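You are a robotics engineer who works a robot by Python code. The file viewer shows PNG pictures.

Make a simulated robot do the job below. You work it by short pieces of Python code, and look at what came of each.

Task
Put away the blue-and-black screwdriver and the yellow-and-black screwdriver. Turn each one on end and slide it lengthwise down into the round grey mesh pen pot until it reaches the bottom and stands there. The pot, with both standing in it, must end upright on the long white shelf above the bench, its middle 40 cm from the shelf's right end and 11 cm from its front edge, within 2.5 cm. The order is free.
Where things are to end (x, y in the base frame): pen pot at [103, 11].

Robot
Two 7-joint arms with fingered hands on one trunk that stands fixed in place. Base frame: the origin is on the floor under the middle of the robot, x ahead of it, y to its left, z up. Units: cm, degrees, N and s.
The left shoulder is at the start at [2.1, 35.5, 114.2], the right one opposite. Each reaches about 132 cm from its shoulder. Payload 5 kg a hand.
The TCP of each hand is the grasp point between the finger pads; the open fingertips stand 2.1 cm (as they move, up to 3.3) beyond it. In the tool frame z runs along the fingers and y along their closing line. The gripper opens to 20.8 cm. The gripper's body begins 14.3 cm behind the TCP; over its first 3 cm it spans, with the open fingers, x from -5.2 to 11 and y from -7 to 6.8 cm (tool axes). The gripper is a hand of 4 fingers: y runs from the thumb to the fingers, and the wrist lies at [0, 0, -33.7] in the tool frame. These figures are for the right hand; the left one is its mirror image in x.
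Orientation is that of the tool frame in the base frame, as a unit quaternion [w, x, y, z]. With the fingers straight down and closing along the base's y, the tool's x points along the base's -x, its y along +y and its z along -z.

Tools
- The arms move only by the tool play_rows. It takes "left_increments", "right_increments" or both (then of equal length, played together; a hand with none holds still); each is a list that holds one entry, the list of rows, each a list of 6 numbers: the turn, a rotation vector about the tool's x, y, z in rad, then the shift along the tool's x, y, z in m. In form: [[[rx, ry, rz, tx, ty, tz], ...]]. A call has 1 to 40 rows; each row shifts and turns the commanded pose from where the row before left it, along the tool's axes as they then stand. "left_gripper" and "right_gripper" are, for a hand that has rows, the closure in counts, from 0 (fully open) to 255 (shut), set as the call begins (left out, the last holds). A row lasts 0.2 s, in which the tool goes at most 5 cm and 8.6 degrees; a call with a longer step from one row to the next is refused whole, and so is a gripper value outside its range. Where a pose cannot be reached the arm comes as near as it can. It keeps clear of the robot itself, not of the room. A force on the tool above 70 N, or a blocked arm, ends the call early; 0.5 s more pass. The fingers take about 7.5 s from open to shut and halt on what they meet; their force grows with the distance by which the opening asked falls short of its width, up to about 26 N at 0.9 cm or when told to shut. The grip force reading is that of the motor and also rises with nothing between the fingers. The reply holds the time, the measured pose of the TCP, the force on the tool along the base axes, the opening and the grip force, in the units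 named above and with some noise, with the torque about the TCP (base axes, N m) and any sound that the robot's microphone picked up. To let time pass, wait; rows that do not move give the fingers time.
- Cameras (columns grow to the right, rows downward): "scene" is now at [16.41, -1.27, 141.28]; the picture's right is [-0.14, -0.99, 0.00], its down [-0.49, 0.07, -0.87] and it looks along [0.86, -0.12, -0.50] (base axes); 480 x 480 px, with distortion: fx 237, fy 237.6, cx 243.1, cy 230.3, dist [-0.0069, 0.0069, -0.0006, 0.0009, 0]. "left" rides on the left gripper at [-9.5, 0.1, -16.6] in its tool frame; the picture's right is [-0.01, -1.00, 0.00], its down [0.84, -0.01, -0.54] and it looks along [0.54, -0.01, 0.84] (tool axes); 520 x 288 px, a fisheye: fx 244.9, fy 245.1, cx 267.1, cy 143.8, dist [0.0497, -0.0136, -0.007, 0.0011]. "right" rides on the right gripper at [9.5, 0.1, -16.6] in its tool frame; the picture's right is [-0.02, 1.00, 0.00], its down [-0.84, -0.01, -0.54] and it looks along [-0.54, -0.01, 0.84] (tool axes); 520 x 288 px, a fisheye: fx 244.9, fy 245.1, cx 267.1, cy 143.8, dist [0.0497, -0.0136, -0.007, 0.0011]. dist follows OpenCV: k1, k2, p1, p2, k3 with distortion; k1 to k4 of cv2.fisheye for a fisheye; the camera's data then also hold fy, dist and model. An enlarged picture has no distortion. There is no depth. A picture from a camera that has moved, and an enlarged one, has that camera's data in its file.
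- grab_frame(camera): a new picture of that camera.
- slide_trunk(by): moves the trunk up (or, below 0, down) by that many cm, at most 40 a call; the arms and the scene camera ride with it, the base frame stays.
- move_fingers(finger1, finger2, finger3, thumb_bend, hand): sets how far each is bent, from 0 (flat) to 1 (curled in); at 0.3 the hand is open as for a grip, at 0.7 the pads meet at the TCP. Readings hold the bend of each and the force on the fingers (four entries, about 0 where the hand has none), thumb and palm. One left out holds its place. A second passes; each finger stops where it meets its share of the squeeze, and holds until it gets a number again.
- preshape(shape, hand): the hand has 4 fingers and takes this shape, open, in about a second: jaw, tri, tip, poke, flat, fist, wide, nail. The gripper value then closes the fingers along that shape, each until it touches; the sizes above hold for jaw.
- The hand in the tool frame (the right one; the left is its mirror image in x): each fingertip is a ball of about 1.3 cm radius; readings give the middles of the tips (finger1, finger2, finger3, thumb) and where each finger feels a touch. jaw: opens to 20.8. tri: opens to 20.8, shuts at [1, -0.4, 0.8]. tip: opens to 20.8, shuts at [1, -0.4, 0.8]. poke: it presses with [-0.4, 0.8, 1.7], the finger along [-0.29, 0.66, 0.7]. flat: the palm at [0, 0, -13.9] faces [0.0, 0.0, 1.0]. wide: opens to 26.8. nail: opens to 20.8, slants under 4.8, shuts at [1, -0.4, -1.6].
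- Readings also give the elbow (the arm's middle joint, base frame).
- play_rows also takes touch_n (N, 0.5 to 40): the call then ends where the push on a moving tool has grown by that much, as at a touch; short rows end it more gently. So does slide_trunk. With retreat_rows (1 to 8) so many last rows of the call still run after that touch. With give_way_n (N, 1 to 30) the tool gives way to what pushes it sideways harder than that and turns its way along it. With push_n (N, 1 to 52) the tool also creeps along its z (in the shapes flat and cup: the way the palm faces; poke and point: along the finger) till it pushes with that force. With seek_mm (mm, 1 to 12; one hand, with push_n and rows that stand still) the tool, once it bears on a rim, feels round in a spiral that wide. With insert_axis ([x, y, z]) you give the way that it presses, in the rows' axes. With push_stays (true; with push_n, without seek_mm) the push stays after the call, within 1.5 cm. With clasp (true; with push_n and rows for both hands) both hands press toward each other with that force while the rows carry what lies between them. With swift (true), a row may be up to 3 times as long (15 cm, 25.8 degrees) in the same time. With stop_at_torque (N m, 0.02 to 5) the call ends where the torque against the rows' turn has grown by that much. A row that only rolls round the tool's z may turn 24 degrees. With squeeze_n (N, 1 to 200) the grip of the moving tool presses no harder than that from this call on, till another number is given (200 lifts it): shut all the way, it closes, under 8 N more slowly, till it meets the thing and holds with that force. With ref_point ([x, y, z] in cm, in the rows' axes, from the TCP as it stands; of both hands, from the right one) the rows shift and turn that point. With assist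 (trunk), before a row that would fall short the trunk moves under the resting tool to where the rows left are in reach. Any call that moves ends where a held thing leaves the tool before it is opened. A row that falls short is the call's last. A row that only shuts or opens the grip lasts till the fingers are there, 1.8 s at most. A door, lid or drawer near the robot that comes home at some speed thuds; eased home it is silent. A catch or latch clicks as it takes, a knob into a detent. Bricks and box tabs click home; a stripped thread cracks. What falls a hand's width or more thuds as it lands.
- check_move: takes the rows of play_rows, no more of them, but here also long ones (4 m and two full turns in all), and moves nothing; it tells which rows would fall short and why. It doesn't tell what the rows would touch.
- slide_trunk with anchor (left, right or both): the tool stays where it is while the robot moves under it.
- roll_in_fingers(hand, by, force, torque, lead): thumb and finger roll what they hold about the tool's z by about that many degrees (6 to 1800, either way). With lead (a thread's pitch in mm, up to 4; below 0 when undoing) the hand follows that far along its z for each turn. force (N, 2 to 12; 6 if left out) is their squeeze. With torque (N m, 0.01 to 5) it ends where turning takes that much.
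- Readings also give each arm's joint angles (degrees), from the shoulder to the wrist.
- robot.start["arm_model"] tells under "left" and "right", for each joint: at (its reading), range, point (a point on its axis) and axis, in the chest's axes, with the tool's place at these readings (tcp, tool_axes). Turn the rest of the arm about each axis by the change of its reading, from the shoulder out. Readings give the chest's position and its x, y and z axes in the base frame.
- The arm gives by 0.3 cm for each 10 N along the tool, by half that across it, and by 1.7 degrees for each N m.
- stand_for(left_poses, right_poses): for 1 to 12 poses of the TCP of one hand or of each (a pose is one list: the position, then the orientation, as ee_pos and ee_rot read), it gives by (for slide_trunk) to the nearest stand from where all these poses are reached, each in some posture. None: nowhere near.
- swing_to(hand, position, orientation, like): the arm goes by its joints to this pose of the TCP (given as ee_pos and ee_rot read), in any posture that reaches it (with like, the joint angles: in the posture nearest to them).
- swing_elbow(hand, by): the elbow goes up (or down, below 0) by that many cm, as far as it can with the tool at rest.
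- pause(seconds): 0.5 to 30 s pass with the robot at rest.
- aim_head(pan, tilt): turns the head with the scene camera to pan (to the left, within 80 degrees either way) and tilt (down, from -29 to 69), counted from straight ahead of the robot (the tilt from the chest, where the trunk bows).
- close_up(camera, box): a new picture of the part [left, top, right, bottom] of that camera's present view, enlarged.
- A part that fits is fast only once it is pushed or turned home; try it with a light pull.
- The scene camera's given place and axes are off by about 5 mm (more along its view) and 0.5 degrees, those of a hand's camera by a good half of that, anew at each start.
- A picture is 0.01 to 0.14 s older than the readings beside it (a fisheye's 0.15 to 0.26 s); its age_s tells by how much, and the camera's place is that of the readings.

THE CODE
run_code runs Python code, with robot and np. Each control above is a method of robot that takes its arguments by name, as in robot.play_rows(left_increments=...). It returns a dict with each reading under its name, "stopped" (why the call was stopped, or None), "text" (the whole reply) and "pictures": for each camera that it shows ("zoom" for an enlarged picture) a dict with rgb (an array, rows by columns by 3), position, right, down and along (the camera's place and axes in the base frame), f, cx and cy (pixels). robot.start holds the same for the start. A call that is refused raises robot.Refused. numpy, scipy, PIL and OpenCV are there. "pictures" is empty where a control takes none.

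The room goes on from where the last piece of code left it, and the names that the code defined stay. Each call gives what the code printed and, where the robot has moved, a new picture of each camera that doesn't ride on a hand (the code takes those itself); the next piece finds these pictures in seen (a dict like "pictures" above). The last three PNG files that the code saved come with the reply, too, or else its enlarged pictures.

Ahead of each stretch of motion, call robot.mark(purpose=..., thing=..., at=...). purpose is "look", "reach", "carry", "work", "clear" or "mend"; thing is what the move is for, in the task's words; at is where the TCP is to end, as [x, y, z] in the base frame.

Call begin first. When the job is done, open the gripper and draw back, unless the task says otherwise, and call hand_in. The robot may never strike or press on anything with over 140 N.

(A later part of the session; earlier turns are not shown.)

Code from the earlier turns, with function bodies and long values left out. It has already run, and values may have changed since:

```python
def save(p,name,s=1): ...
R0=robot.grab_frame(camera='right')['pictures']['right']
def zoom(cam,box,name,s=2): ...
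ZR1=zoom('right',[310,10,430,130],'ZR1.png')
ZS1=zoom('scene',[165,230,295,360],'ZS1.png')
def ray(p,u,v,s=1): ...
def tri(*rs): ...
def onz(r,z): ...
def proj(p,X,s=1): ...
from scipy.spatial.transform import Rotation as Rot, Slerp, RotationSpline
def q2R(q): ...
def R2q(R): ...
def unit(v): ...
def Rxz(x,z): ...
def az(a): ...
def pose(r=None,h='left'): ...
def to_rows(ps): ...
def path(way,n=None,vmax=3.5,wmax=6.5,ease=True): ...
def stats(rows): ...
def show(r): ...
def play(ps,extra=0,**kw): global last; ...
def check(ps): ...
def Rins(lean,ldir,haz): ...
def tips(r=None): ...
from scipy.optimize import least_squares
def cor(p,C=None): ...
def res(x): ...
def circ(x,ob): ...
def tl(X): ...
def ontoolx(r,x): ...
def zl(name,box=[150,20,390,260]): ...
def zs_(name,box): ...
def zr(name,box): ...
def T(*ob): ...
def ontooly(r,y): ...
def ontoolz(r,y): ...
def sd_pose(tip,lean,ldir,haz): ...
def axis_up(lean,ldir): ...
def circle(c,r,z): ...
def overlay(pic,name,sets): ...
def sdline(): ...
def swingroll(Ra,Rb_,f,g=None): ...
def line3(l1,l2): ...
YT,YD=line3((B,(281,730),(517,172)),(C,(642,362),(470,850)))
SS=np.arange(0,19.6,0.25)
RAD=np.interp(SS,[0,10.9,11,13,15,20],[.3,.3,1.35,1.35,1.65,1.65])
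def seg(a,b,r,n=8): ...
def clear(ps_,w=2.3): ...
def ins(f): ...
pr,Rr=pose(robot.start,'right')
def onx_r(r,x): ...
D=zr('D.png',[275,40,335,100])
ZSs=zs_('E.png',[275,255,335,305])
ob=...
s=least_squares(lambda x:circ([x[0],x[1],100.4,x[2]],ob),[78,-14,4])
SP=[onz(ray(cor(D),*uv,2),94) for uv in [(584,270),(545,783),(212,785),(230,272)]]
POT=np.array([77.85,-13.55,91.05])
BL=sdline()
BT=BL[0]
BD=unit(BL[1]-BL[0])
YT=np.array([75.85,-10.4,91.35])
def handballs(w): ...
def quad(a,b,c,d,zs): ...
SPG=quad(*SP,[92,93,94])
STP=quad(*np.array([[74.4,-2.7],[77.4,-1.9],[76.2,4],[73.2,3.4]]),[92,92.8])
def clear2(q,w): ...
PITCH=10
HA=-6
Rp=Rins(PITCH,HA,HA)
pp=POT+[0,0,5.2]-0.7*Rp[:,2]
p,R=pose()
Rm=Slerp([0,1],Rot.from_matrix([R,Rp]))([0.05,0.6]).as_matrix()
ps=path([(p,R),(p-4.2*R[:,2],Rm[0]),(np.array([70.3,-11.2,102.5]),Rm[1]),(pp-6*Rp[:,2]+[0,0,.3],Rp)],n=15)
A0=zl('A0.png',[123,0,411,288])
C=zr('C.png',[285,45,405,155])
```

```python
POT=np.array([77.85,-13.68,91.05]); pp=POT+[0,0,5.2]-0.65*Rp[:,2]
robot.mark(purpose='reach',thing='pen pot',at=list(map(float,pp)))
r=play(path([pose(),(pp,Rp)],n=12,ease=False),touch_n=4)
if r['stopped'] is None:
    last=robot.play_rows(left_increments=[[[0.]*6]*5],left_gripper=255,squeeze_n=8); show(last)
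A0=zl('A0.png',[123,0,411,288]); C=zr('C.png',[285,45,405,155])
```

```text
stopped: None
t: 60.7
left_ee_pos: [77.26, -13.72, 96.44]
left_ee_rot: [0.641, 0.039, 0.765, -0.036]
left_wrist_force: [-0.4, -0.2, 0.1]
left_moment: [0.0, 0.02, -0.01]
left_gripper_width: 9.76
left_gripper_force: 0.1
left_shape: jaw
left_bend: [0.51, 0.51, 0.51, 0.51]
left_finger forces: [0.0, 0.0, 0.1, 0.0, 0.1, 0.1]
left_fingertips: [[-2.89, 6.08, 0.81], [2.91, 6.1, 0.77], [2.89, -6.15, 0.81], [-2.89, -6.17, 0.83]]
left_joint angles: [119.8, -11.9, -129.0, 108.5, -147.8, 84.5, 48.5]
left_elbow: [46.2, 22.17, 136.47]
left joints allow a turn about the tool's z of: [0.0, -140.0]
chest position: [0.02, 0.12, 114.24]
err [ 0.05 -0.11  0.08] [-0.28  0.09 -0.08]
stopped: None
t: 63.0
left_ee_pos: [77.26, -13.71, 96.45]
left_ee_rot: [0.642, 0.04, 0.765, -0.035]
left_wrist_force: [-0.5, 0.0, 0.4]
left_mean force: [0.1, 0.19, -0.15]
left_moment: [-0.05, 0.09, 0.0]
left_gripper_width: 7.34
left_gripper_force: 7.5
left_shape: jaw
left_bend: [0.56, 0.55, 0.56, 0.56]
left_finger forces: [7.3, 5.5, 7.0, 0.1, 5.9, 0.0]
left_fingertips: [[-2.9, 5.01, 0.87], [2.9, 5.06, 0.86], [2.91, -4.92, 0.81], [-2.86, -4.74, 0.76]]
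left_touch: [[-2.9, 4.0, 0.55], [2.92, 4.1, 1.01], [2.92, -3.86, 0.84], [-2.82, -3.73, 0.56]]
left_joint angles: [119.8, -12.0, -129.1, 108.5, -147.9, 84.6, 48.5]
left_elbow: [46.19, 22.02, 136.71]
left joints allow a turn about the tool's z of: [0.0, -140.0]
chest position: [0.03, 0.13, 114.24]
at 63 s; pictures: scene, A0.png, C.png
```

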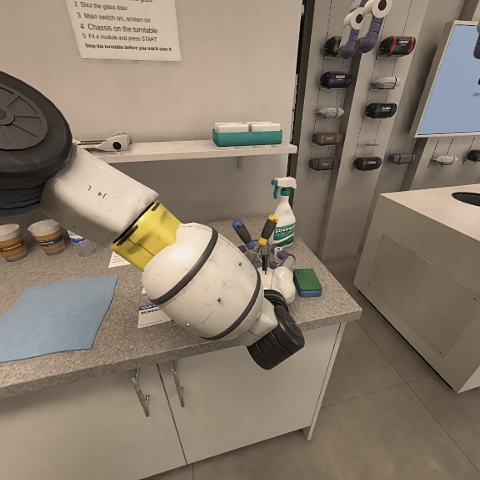

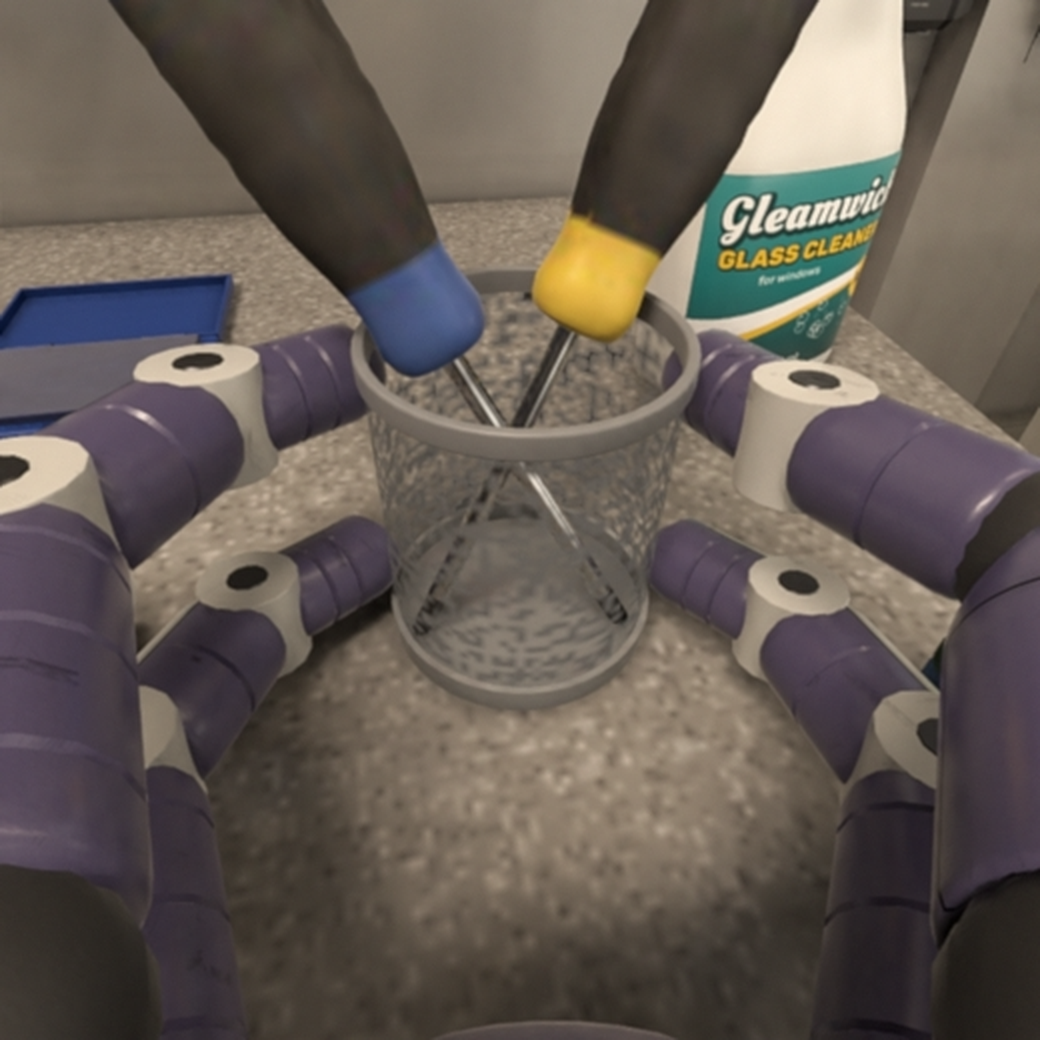

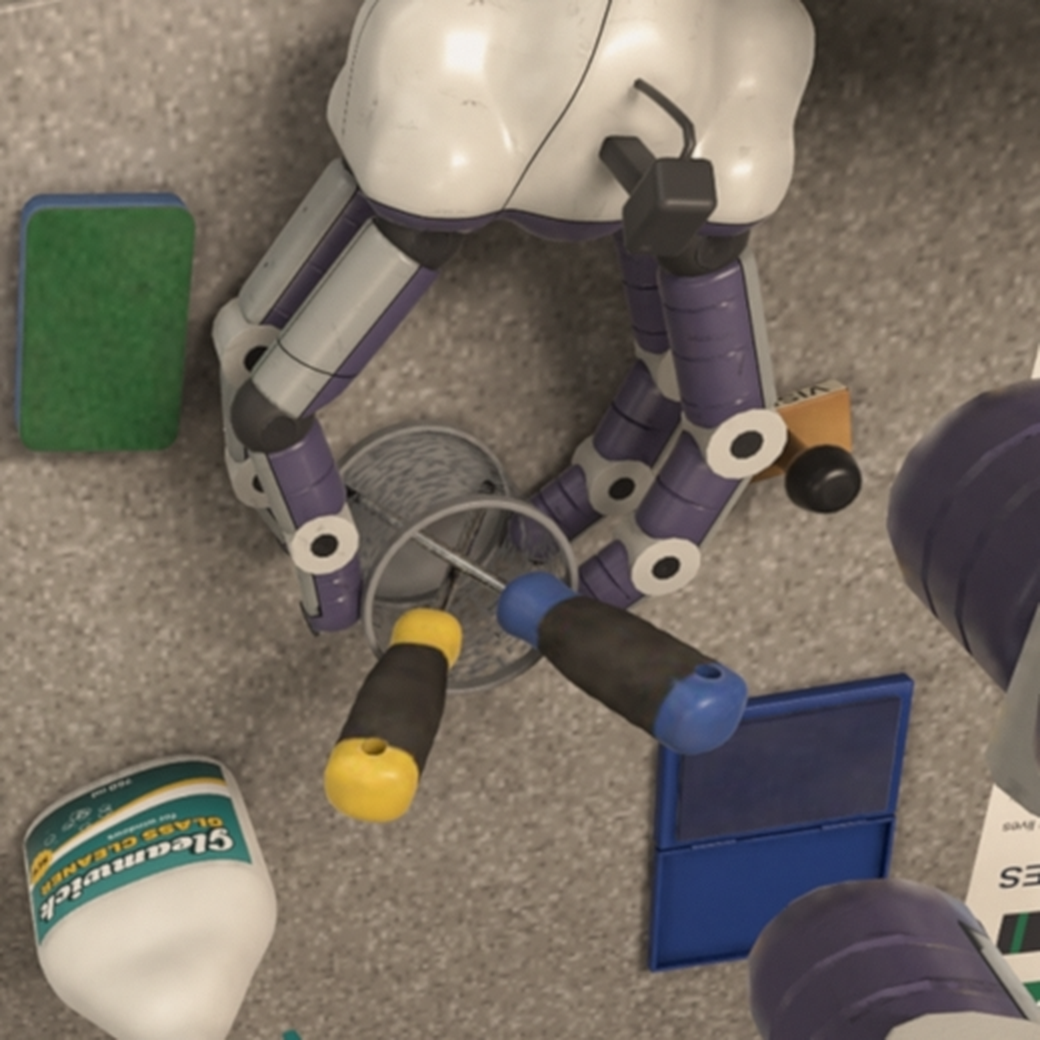

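```python
pG,RG=pose(); GA=A0
ob=[(A0,uv) for uv in [(349,355),(700,360),(525,433),(505,270),(400,408),(650,412)]]
s=least_squares(lambda x:circ([x[0],x[1],100.45,x[2]],ob),[78,-14,4]); print(s.x,s.fun)
potT=RG.T@(np.array([s.x[0],s.x[1],91.05])-pG); print(potT)
robot.mark(purpose='carry',thing='pen pot',at=[102.5,11,132])
play(path([(pG,RG),(pG+[0,0,5],RG)],n=7))
A0=zl('A0.png',[123,0,411,288])
```

```text
[ 77.42 -13.84   3.91] [ 0.12  0.11 -0.13 -0.09 -0.   -0.  ]
[ 5.29 -0.1   1.11]
stopped: None
t: 64.8
left_ee_pos: [77.13, -13.78, 101.32]
left_ee_rot: [0.641, 0.04, 0.766, -0.034]
left_wrist_force: [0.0, 0.3, -2.3]
left_moment: [-0.03, 0.01, -0.04]
left_gripper_width: 7.35
left_gripper_force: 8.1
left_shape: jaw
left_bend: [0.56, 0.55, 0.56, 0.56]
left_finger forces: [7.1, 5.4, 6.8, 0.0, 6.1, 0.1]
left_fingertips: [[-2.9, 5.01, 0.87], [2.9, 5.06, 0.86], [2.91, -4.92, 0.81], [-2.86, -4.74, 0.76]]
left_touch: [[-2.94, 4.0, 0.47], [2.91, 4.09, 0.95], [2.93, -3.84, 0.84], [-2.87, -3.67, 0.53]]
left_joint angles: [123.8, -9.8, -126.1, 109.7, -145.1, 83.0, 45.5]
left_elbow: [44.63, 23.94, 139.91]
left joints allow a turn about the tool's z of: [10.0, -150.0]
chest position: [0.05, 0.13, 114.2]
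err [-0.13 -0.07 -0.13] [0.1  0.16 0.07]
at 65 s; pictures: scene, A0.png
```

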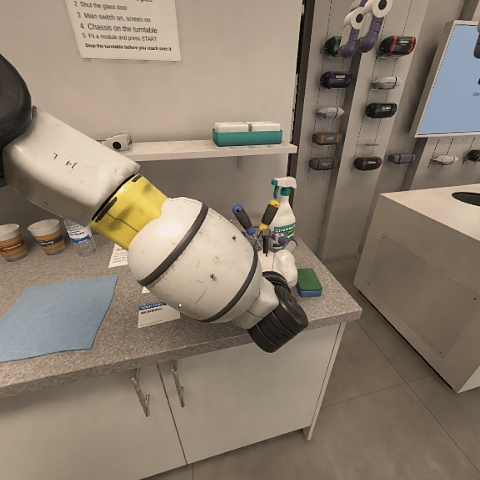

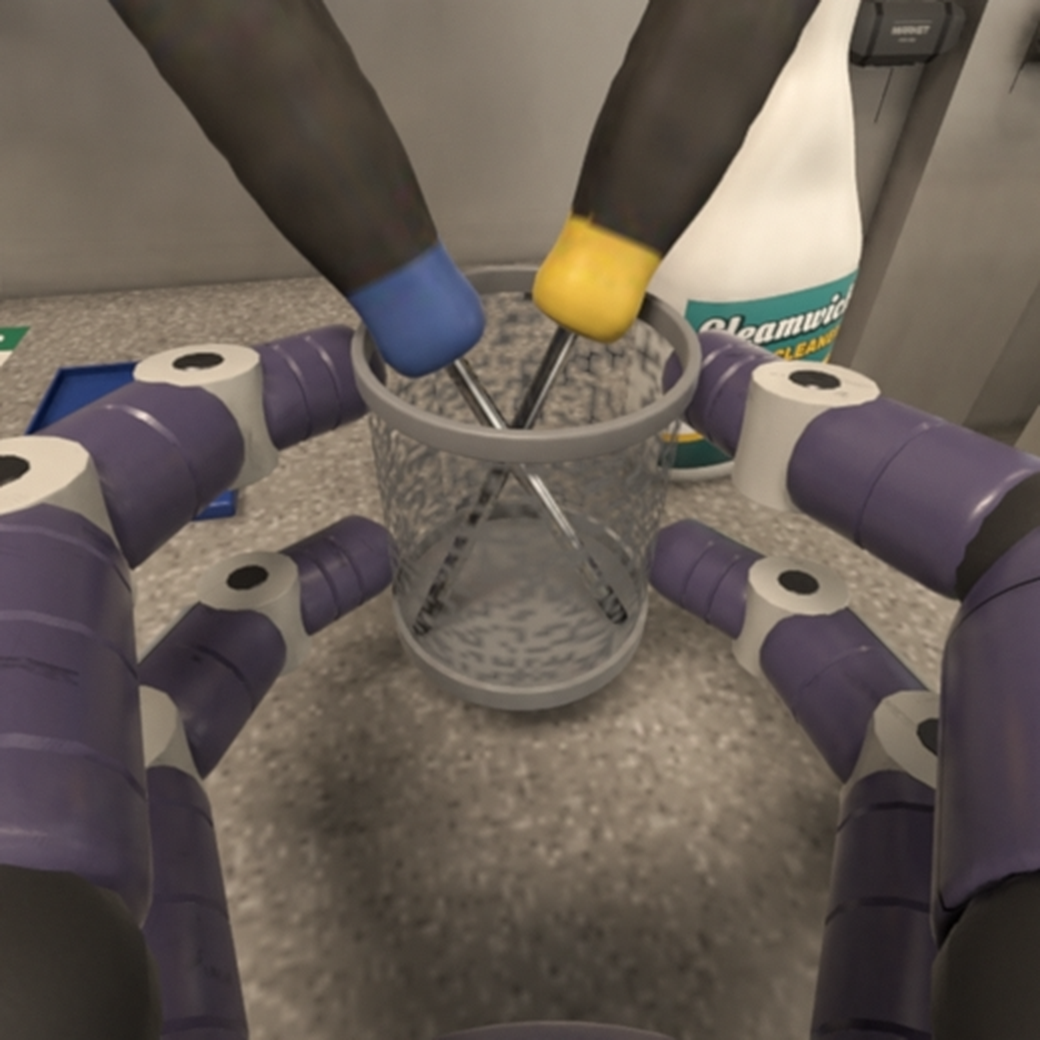

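```python
potT=RG.T@(np.array([77.7,-13.8,91.05])-pG)
Rz=lambda a:Rot.from_rotvec([0,0,np.radians(a)]).as_matrix()
RS=Rz(11)@RG; TGT=np.array([103.1,11.0,126.6]); pS=TGT-RS@potT; print(pS)
p,R=pose()
ps=path([(p,R),(np.array([77.5,-7,117.]),Rz(3)@RG),(np.array([81,3.5,133.]),Rz(7)@RG),(np.array([89,9,137.]),Rz(10)@RG),(pS+[0,0,3],RS)],n=38)
print(stats(to_rows(ps)))
for a,b in ps[::4]: print(a+b@potT)
r=check(ps); assert 'every row is in reach' in r['text']
robot.mark(purpose='carry',thing='pen pot',at=list(map(float,pS)))
play(ps)
L2=robot.grab_frame(camera='left')['pictures']['left']; L2['cam']=2; save(L2,'L2.png',2)
A0=zl('A0.png',[123,0,411,288]); B=zs_('B.png',[100,50,260,190])
```

```text
[102.65  11.   132.  ]
(38, np.float64(0.61), np.float64(2.14))
[ 77.56 -13.86  95.92]
[ 77.57 -12.91  98.58]
[ 77.69 -10.38 104.77]
[ 77.94  -7.07 111.6 ]
[ 78.69  -3.14 118.61]
[ 80.27   1.19 125.05]
[ 83.36   5.56 129.43]
[ 90.04   9.15 131.6 ]
[ 97.11  10.59 131.18]
[102.13  10.99 129.96]
every row is in reach
left fingertips at the last pose, as now bent (base frame): [[103.4, 16.1, 137.9], [102.4, 16.1, 132.2], [103.3, 6.1, 132.2], [104.2, 6.4, 137.9]]
stopped: None
t: 72.9
left_ee_pos: [102.67, 11.05, 135.07]
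left_ee_rot: [0.645, -0.033, 0.763, 0.026]
left_wrist_force: [0.5, 0.3, -2.3]
left_moment: [0.0, 0.03, -0.02]
left_gripper_width: 7.34
left_gripper_force: 8.8
left_shape: jaw
left_bend: [0.56, 0.55, 0.56, 0.56]
left_finger forces: [7.1, 5.4, 6.8, 0.1, 6.0, 0.0]
left_fingertips: [[-2.9, 5.01, 0.87], [2.9, 5.06, 0.86], [2.91, -4.92, 0.81], [-2.86, -4.74, 0.76]]
left_touch: [[-2.97, 4.03, 0.5], [2.89, 4.08, 1.01], [2.95, -3.94, 0.8], [-2.96, -3.72, 0.56]]
left_joint angles: [135.0, 12.7, -124.8, 84.9, -130.0, 56.5, 8.7]
left_elbow: [39.49, 43.9, 148.09]
left joints allow a turn about the tool's z of: [190.0, -200.0]
chest position: [0.04, 0.14, 114.24]
err [0.02 0.05 0.07] [-0.01 -0.4  -0.09]
at 73 s; pictures: scene, L2.png, A0.png, B.png
```

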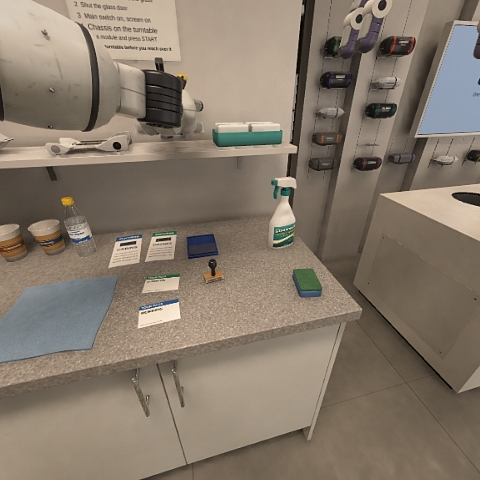

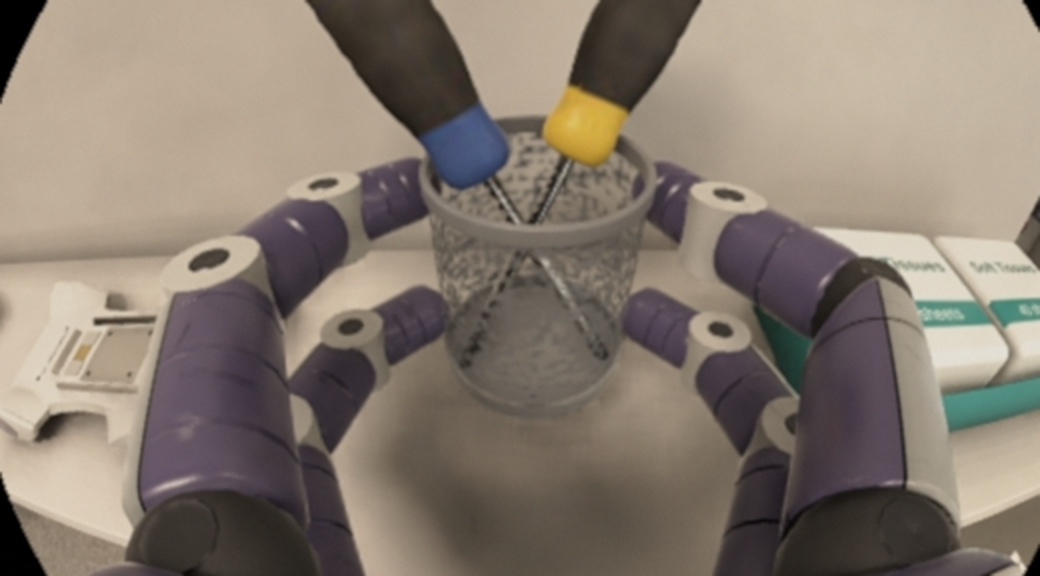

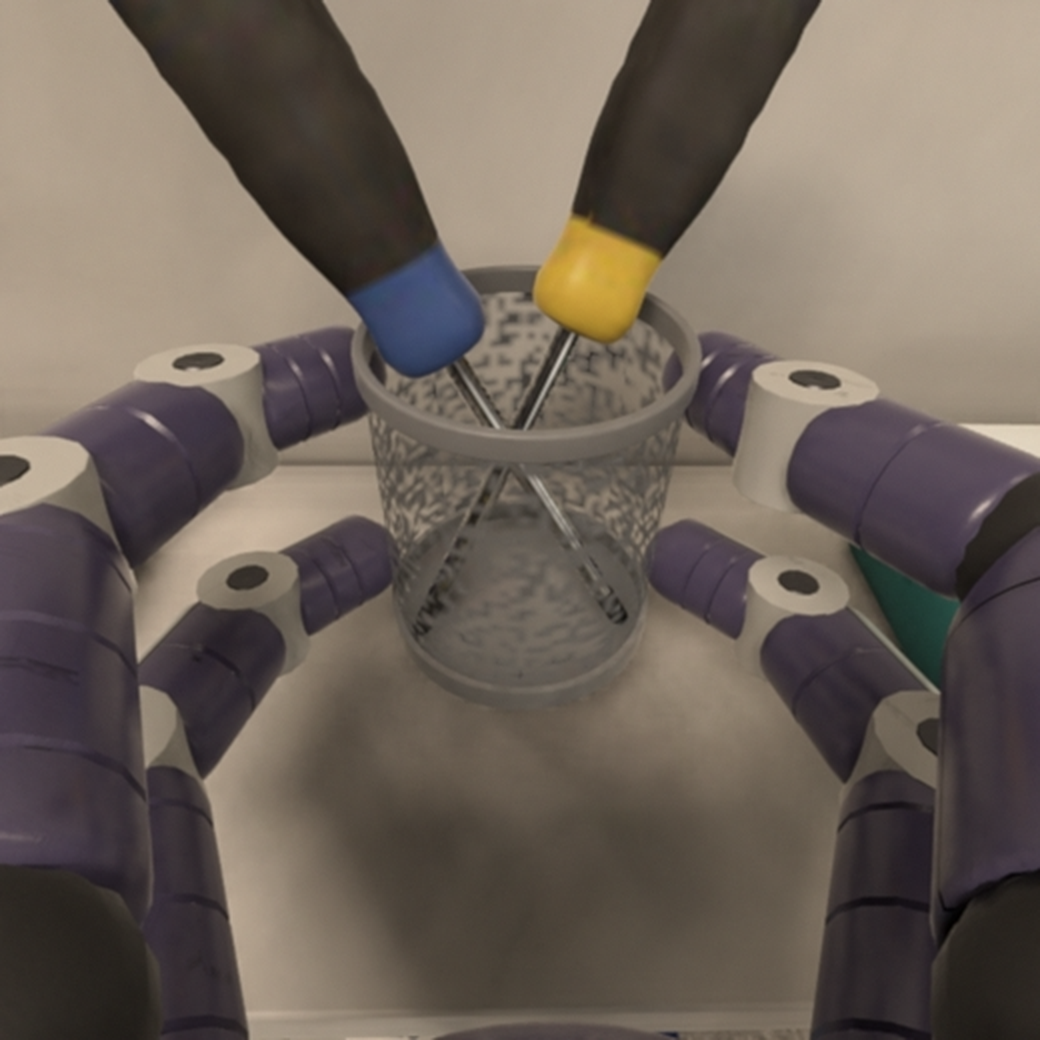

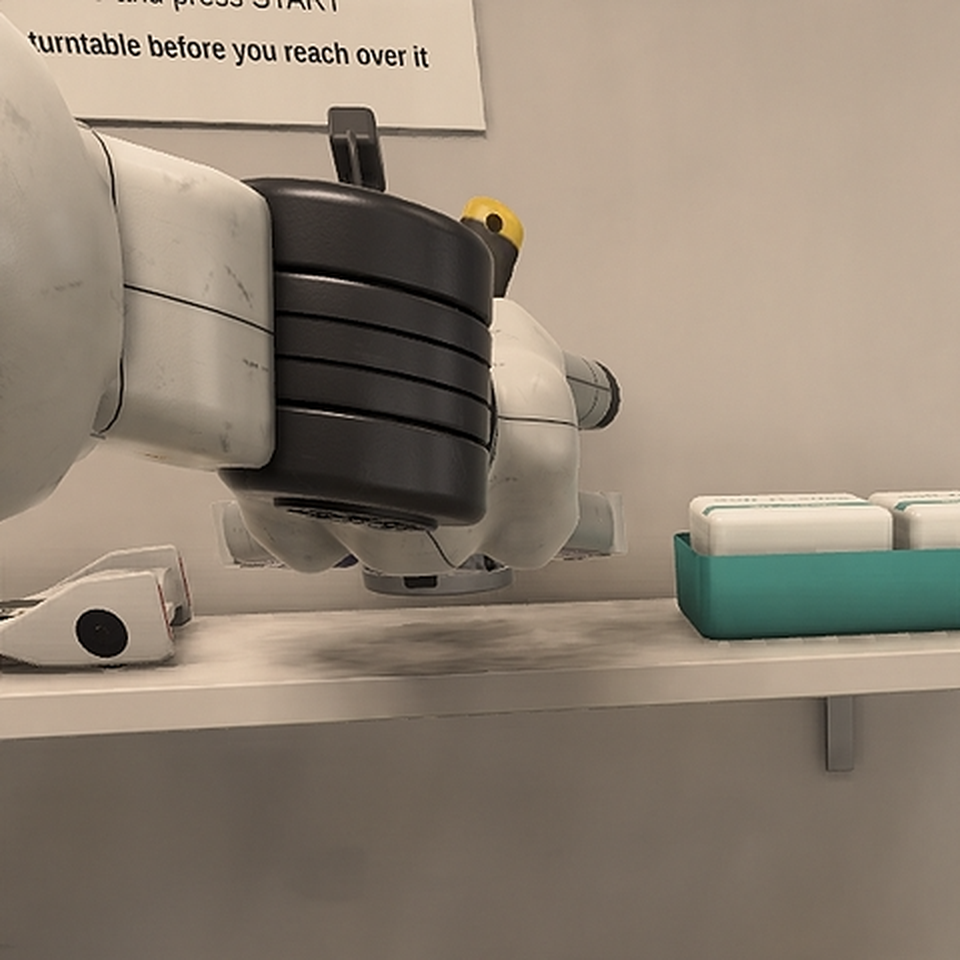

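```python
E=np.array([onz(ray(cor(L2),*uv,2),126.6) for uv in [(20,503),(120,537),(970,522),(1030,497)]]+[onz(ray(cor(A0),520,1013,2),126.6)])
print(E)
k=np.polyfit(E[:,1],E[:,0],1); al=unit([k[0],1,0]); inn=np.array([al[1],-al[0],0]); p,R=pose(); pc=p+R@potT
COR=np.array([96.9,-30.05,126.6])
print('front',(pc-[k[1],0,0])@inn,'right',(pc-COR)@al,al)
assert abs((pc-[k[1],0,0])@inn-11)<0.8 and abs((pc-COR)@al-40)<0.8
ps=path([(p,R),(pS+[0,0,.8],RS)],n=6,ease=False)+path([(pS+[0,0,.8],RS),(pS-[0,0,.8],RS)],n=12,ease=False)[1:]
play(ps,touch_n=3)
p,R=pose(); print(p+R@potT)
A0=zl('A0.png',[123,0,411,288]); B=zs_('B.png',[120,80,230,190])
```

```text
[[ 89.12  39.37 126.6 ]
 [ 90.35  30.16 126.6 ]
 [ 94.46 -12.79 126.6 ]
 [ 95.06 -19.15 126.6 ]
 [ 92.44  10.09 126.6 ]]
front 10.966787379997347 right 40.273325183742216 [-0.1  1.   0. ]
stopped: stopped in row 13 (left hand): the force on the tool changed by as much as was asked; the commanded pose now lies on the row's line, as far along as the tool got
t: 75.9
left_ee_pos: [102.41, 10.95, 132.44]
left_ee_rot: [0.642, -0.032, 0.765, 0.025]
left_wrist_force: [0.8, 0.3, 0.9]
left_moment: [-0.06, -0.01, 0.02]
left_gripper_width: 7.33
left_gripper_force: 8.1
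left_shape: jaw
left_bend: [0.56, 0.55, 0.56, 0.56]
left_finger forces: [7.1, 6.3, 7.6, 0.0, 6.0, 0.0]
left_fingertips: [[-2.9, 5.01, 0.87], [2.9, 5.06, 0.86], [2.91, -4.92, 0.81], [-2.97, -4.74, 0.78]]
left_touch: [[-2.85, 3.99, 0.38], [2.9, 4.04, 1.02], [2.86, -3.97, 0.78], [-2.88, -3.66, 0.63]]
left_joint angles: [133.6, 13.0, -124.9, 86.4, -132.0, 57.3, 10.7]
left_elbow: [40.06, 44.08, 147.3]
left joints allow a turn about the tool's z of: [190.0, -200.0]
chest position: [0.03, 0.13, 114.24]
stopped in row 13 (left hand): the force on the tool changed by as much as was asked; the commanded pose now lies on the row's line, as far along as the tool got
err [-0.24 -0.05  1.24] [-0.04  0.01 -0.25]
[102.86  10.94 127.04]
at 76 s; pictures: scene, A0.png, B.png
```

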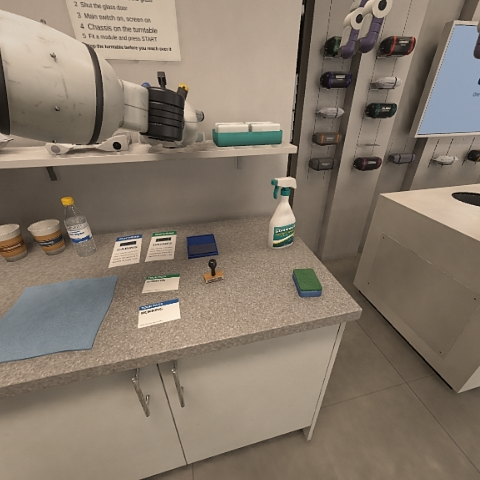

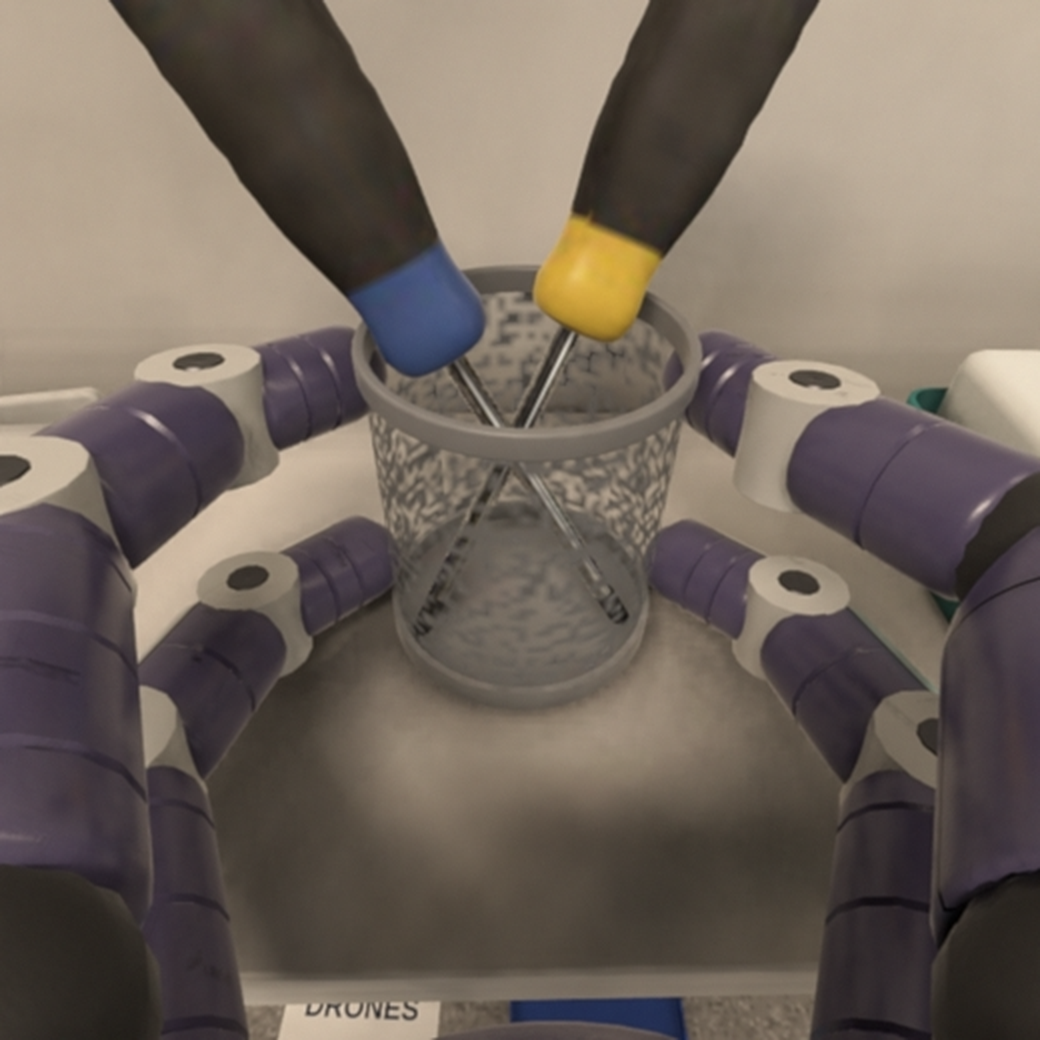

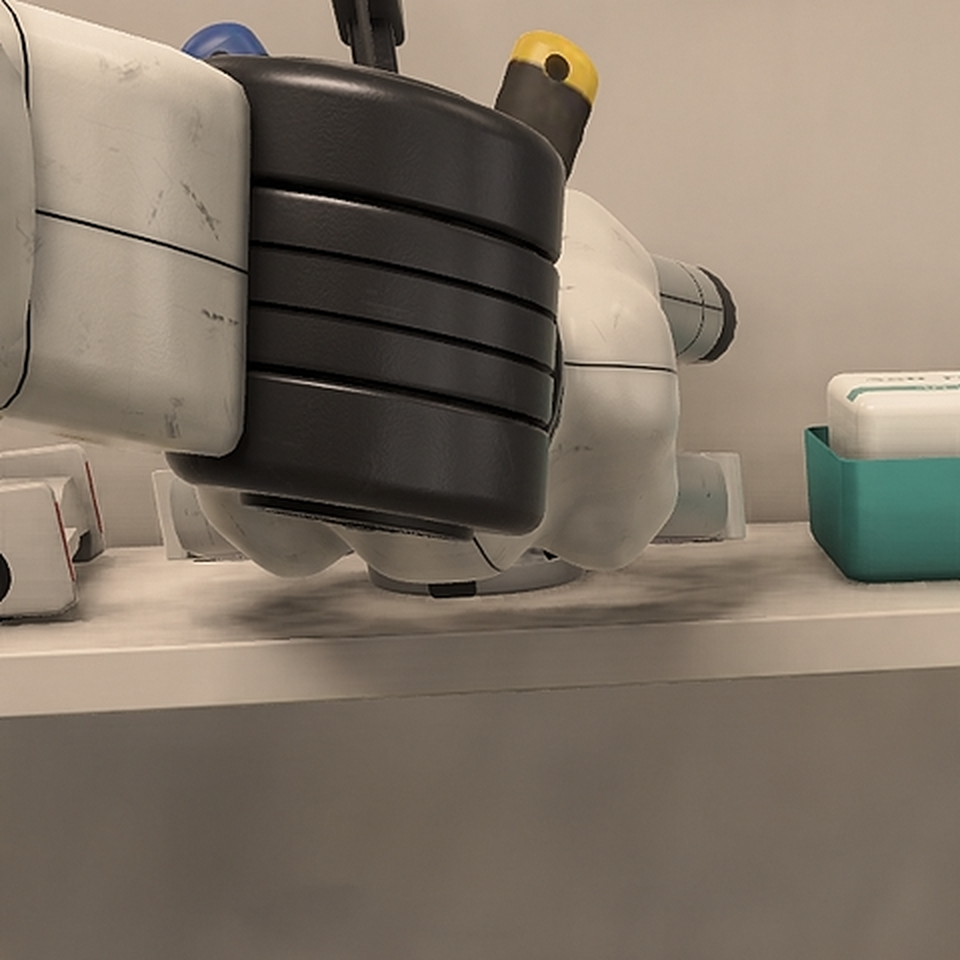

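```python
p,R=pose()
end=np.array([79.,16.,137.])
robot.mark(purpose='clear',thing='pen pot',at=list(map(float,end)))
ps=[(p,R)]*6+path([(p,R),(p-5*R[:,2],R),(p-11*R[:,2],R),(end,R)],n=16)
print(stats(to_rows(ps)))
play(ps,left_gripper=132)
A0=zl('A0.png',[170,0,458,200]); B=zs_('B.png',[125,75,225,175])
```

```text
(22, np.float64(0.0), np.float64(2.0))
stopped: None
t: 81.6
left_ee_pos: [79.17, 15.83, 136.94]
left_ee_rot: [0.64, -0.031, 0.767, 0.025]
left_wrist_force: [0.5, 0.2, 0.8]
left_moment: [-0.01, -0.01, 0.0]
left_gripper_width: 9.97
left_gripper_force: 0.1
left_shape: jaw
left_bend: [0.51, 0.51, 0.51, 0.51]
left_finger forces: [0.1, 0.0, 0.0, 0.0, 0.0, 0.0]
left_fingertips: [[-2.86, 6.3, 0.8], [2.94, 6.2, 0.82], [2.87, -6.33, 0.8], [-2.91, -6.19, 0.81]]
left_joint angles: [148.0, 26.8, -117.6, 117.6, -126.0, 73.6, 13.4]
left_elbow: [28.44, 55.43, 153.14]
left joints allow a turn about the tool's z of: [200.0, -200.0]
chest position: [0.04, 0.13, 114.19]
err [ 0.17 -0.17 -0.06] [ 0.06  0.33 -0.09]
at 82 s; pictures: scene, A0.png, B.png
```

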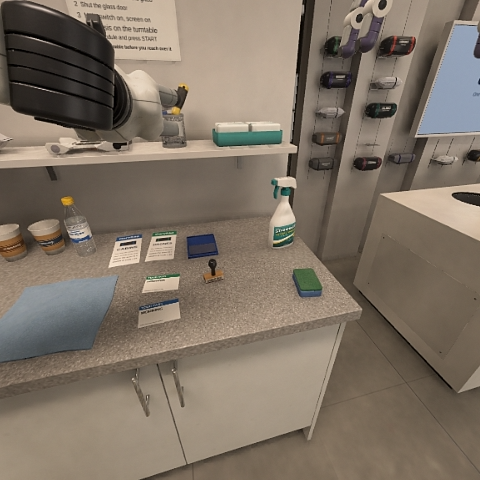

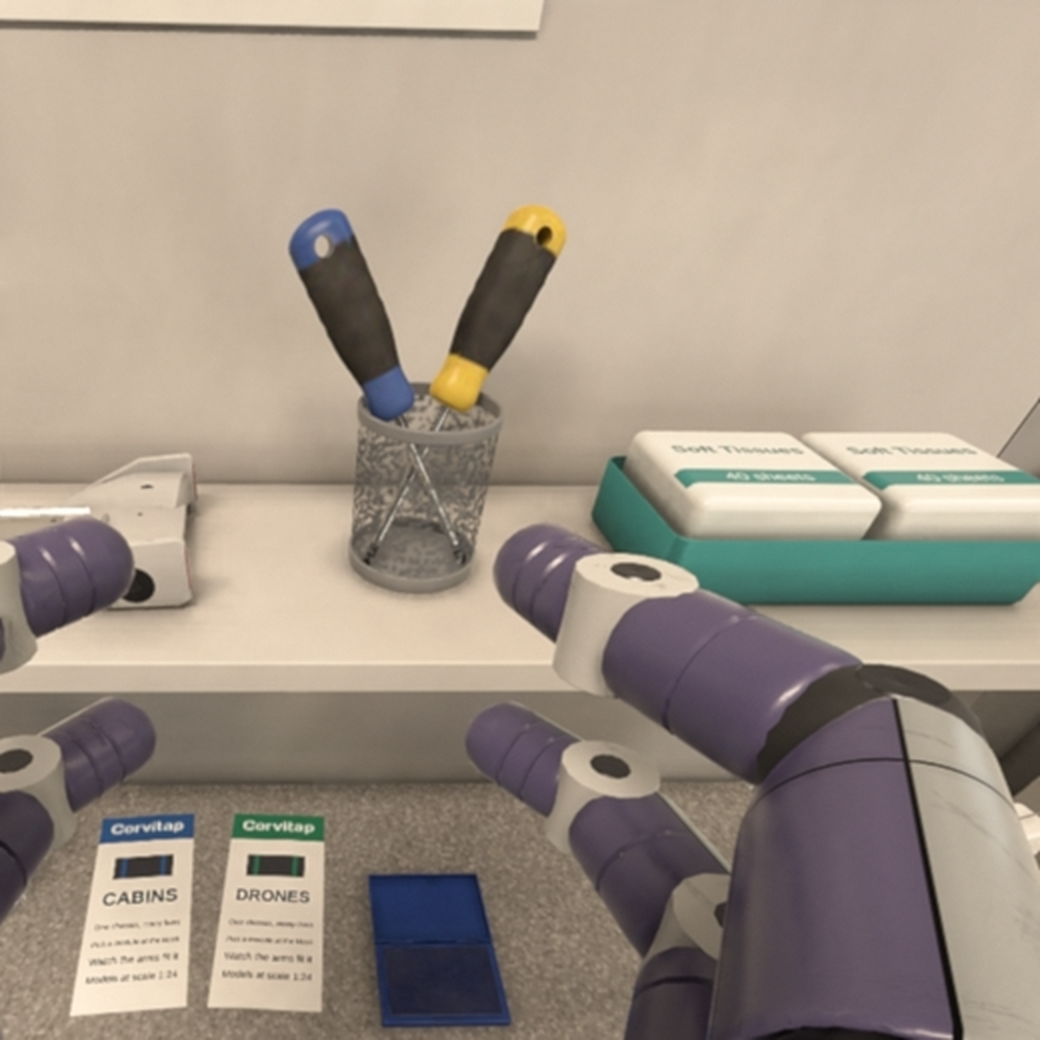

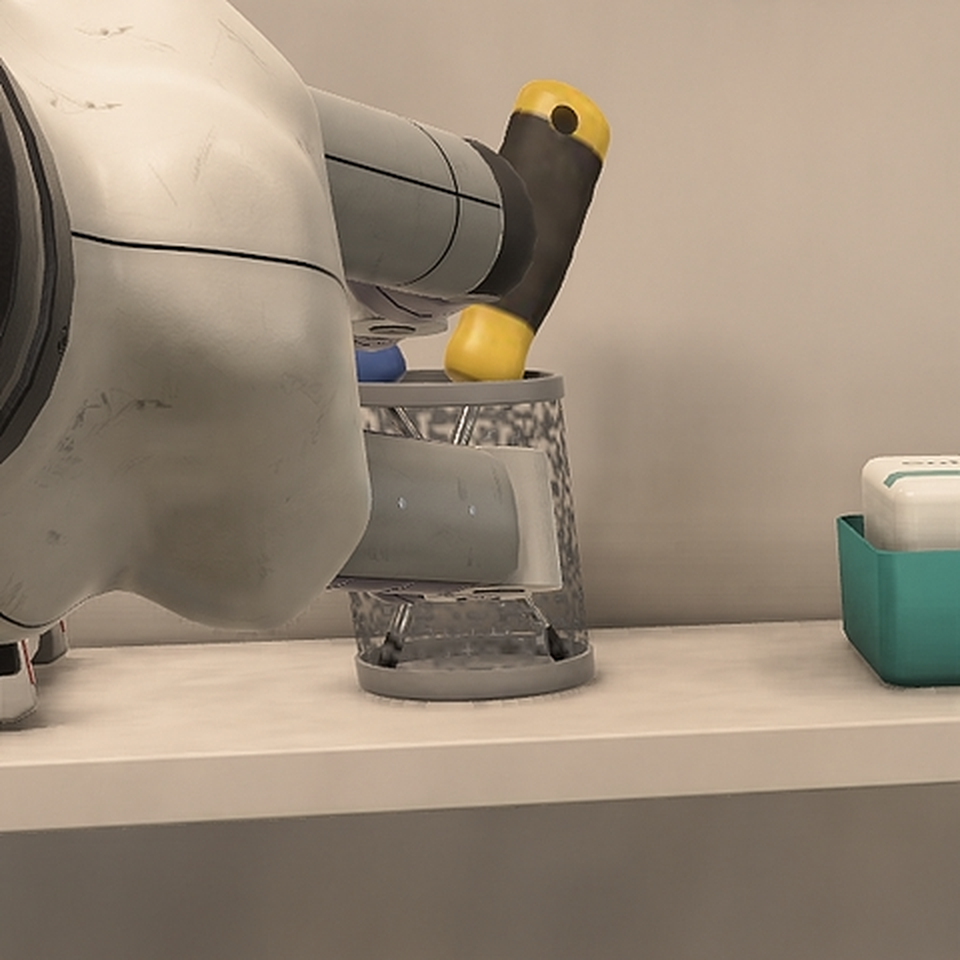

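```python
ob=[(A0,uv) for uv in [(349,548),(476,552),(412,580),(415,519)]]
s=least_squares(lambda x:circ([x[0],x[1],127.65,x[2]],ob),[103,11,4]); pc=np.r_[s.x[:2],127]
e0,e1=[onz(ray(cor(A0),*uv,2),127) for uv in [(60,664),(1000,660)]]
al=unit(e0-e1); inn=np.array([al[1],-al[0],0])
print(s.x,'from front',(pc-e0)@inn,'from right end',(pc-COR)@al)
```

```text
[102.87  10.89   4.  ] from front 10.875797111511794 from right end 40.04841871297866
at 82 s; pictures: none, as the robot has not moved
```

Request:
hand_in()

```text
Handed in.
```

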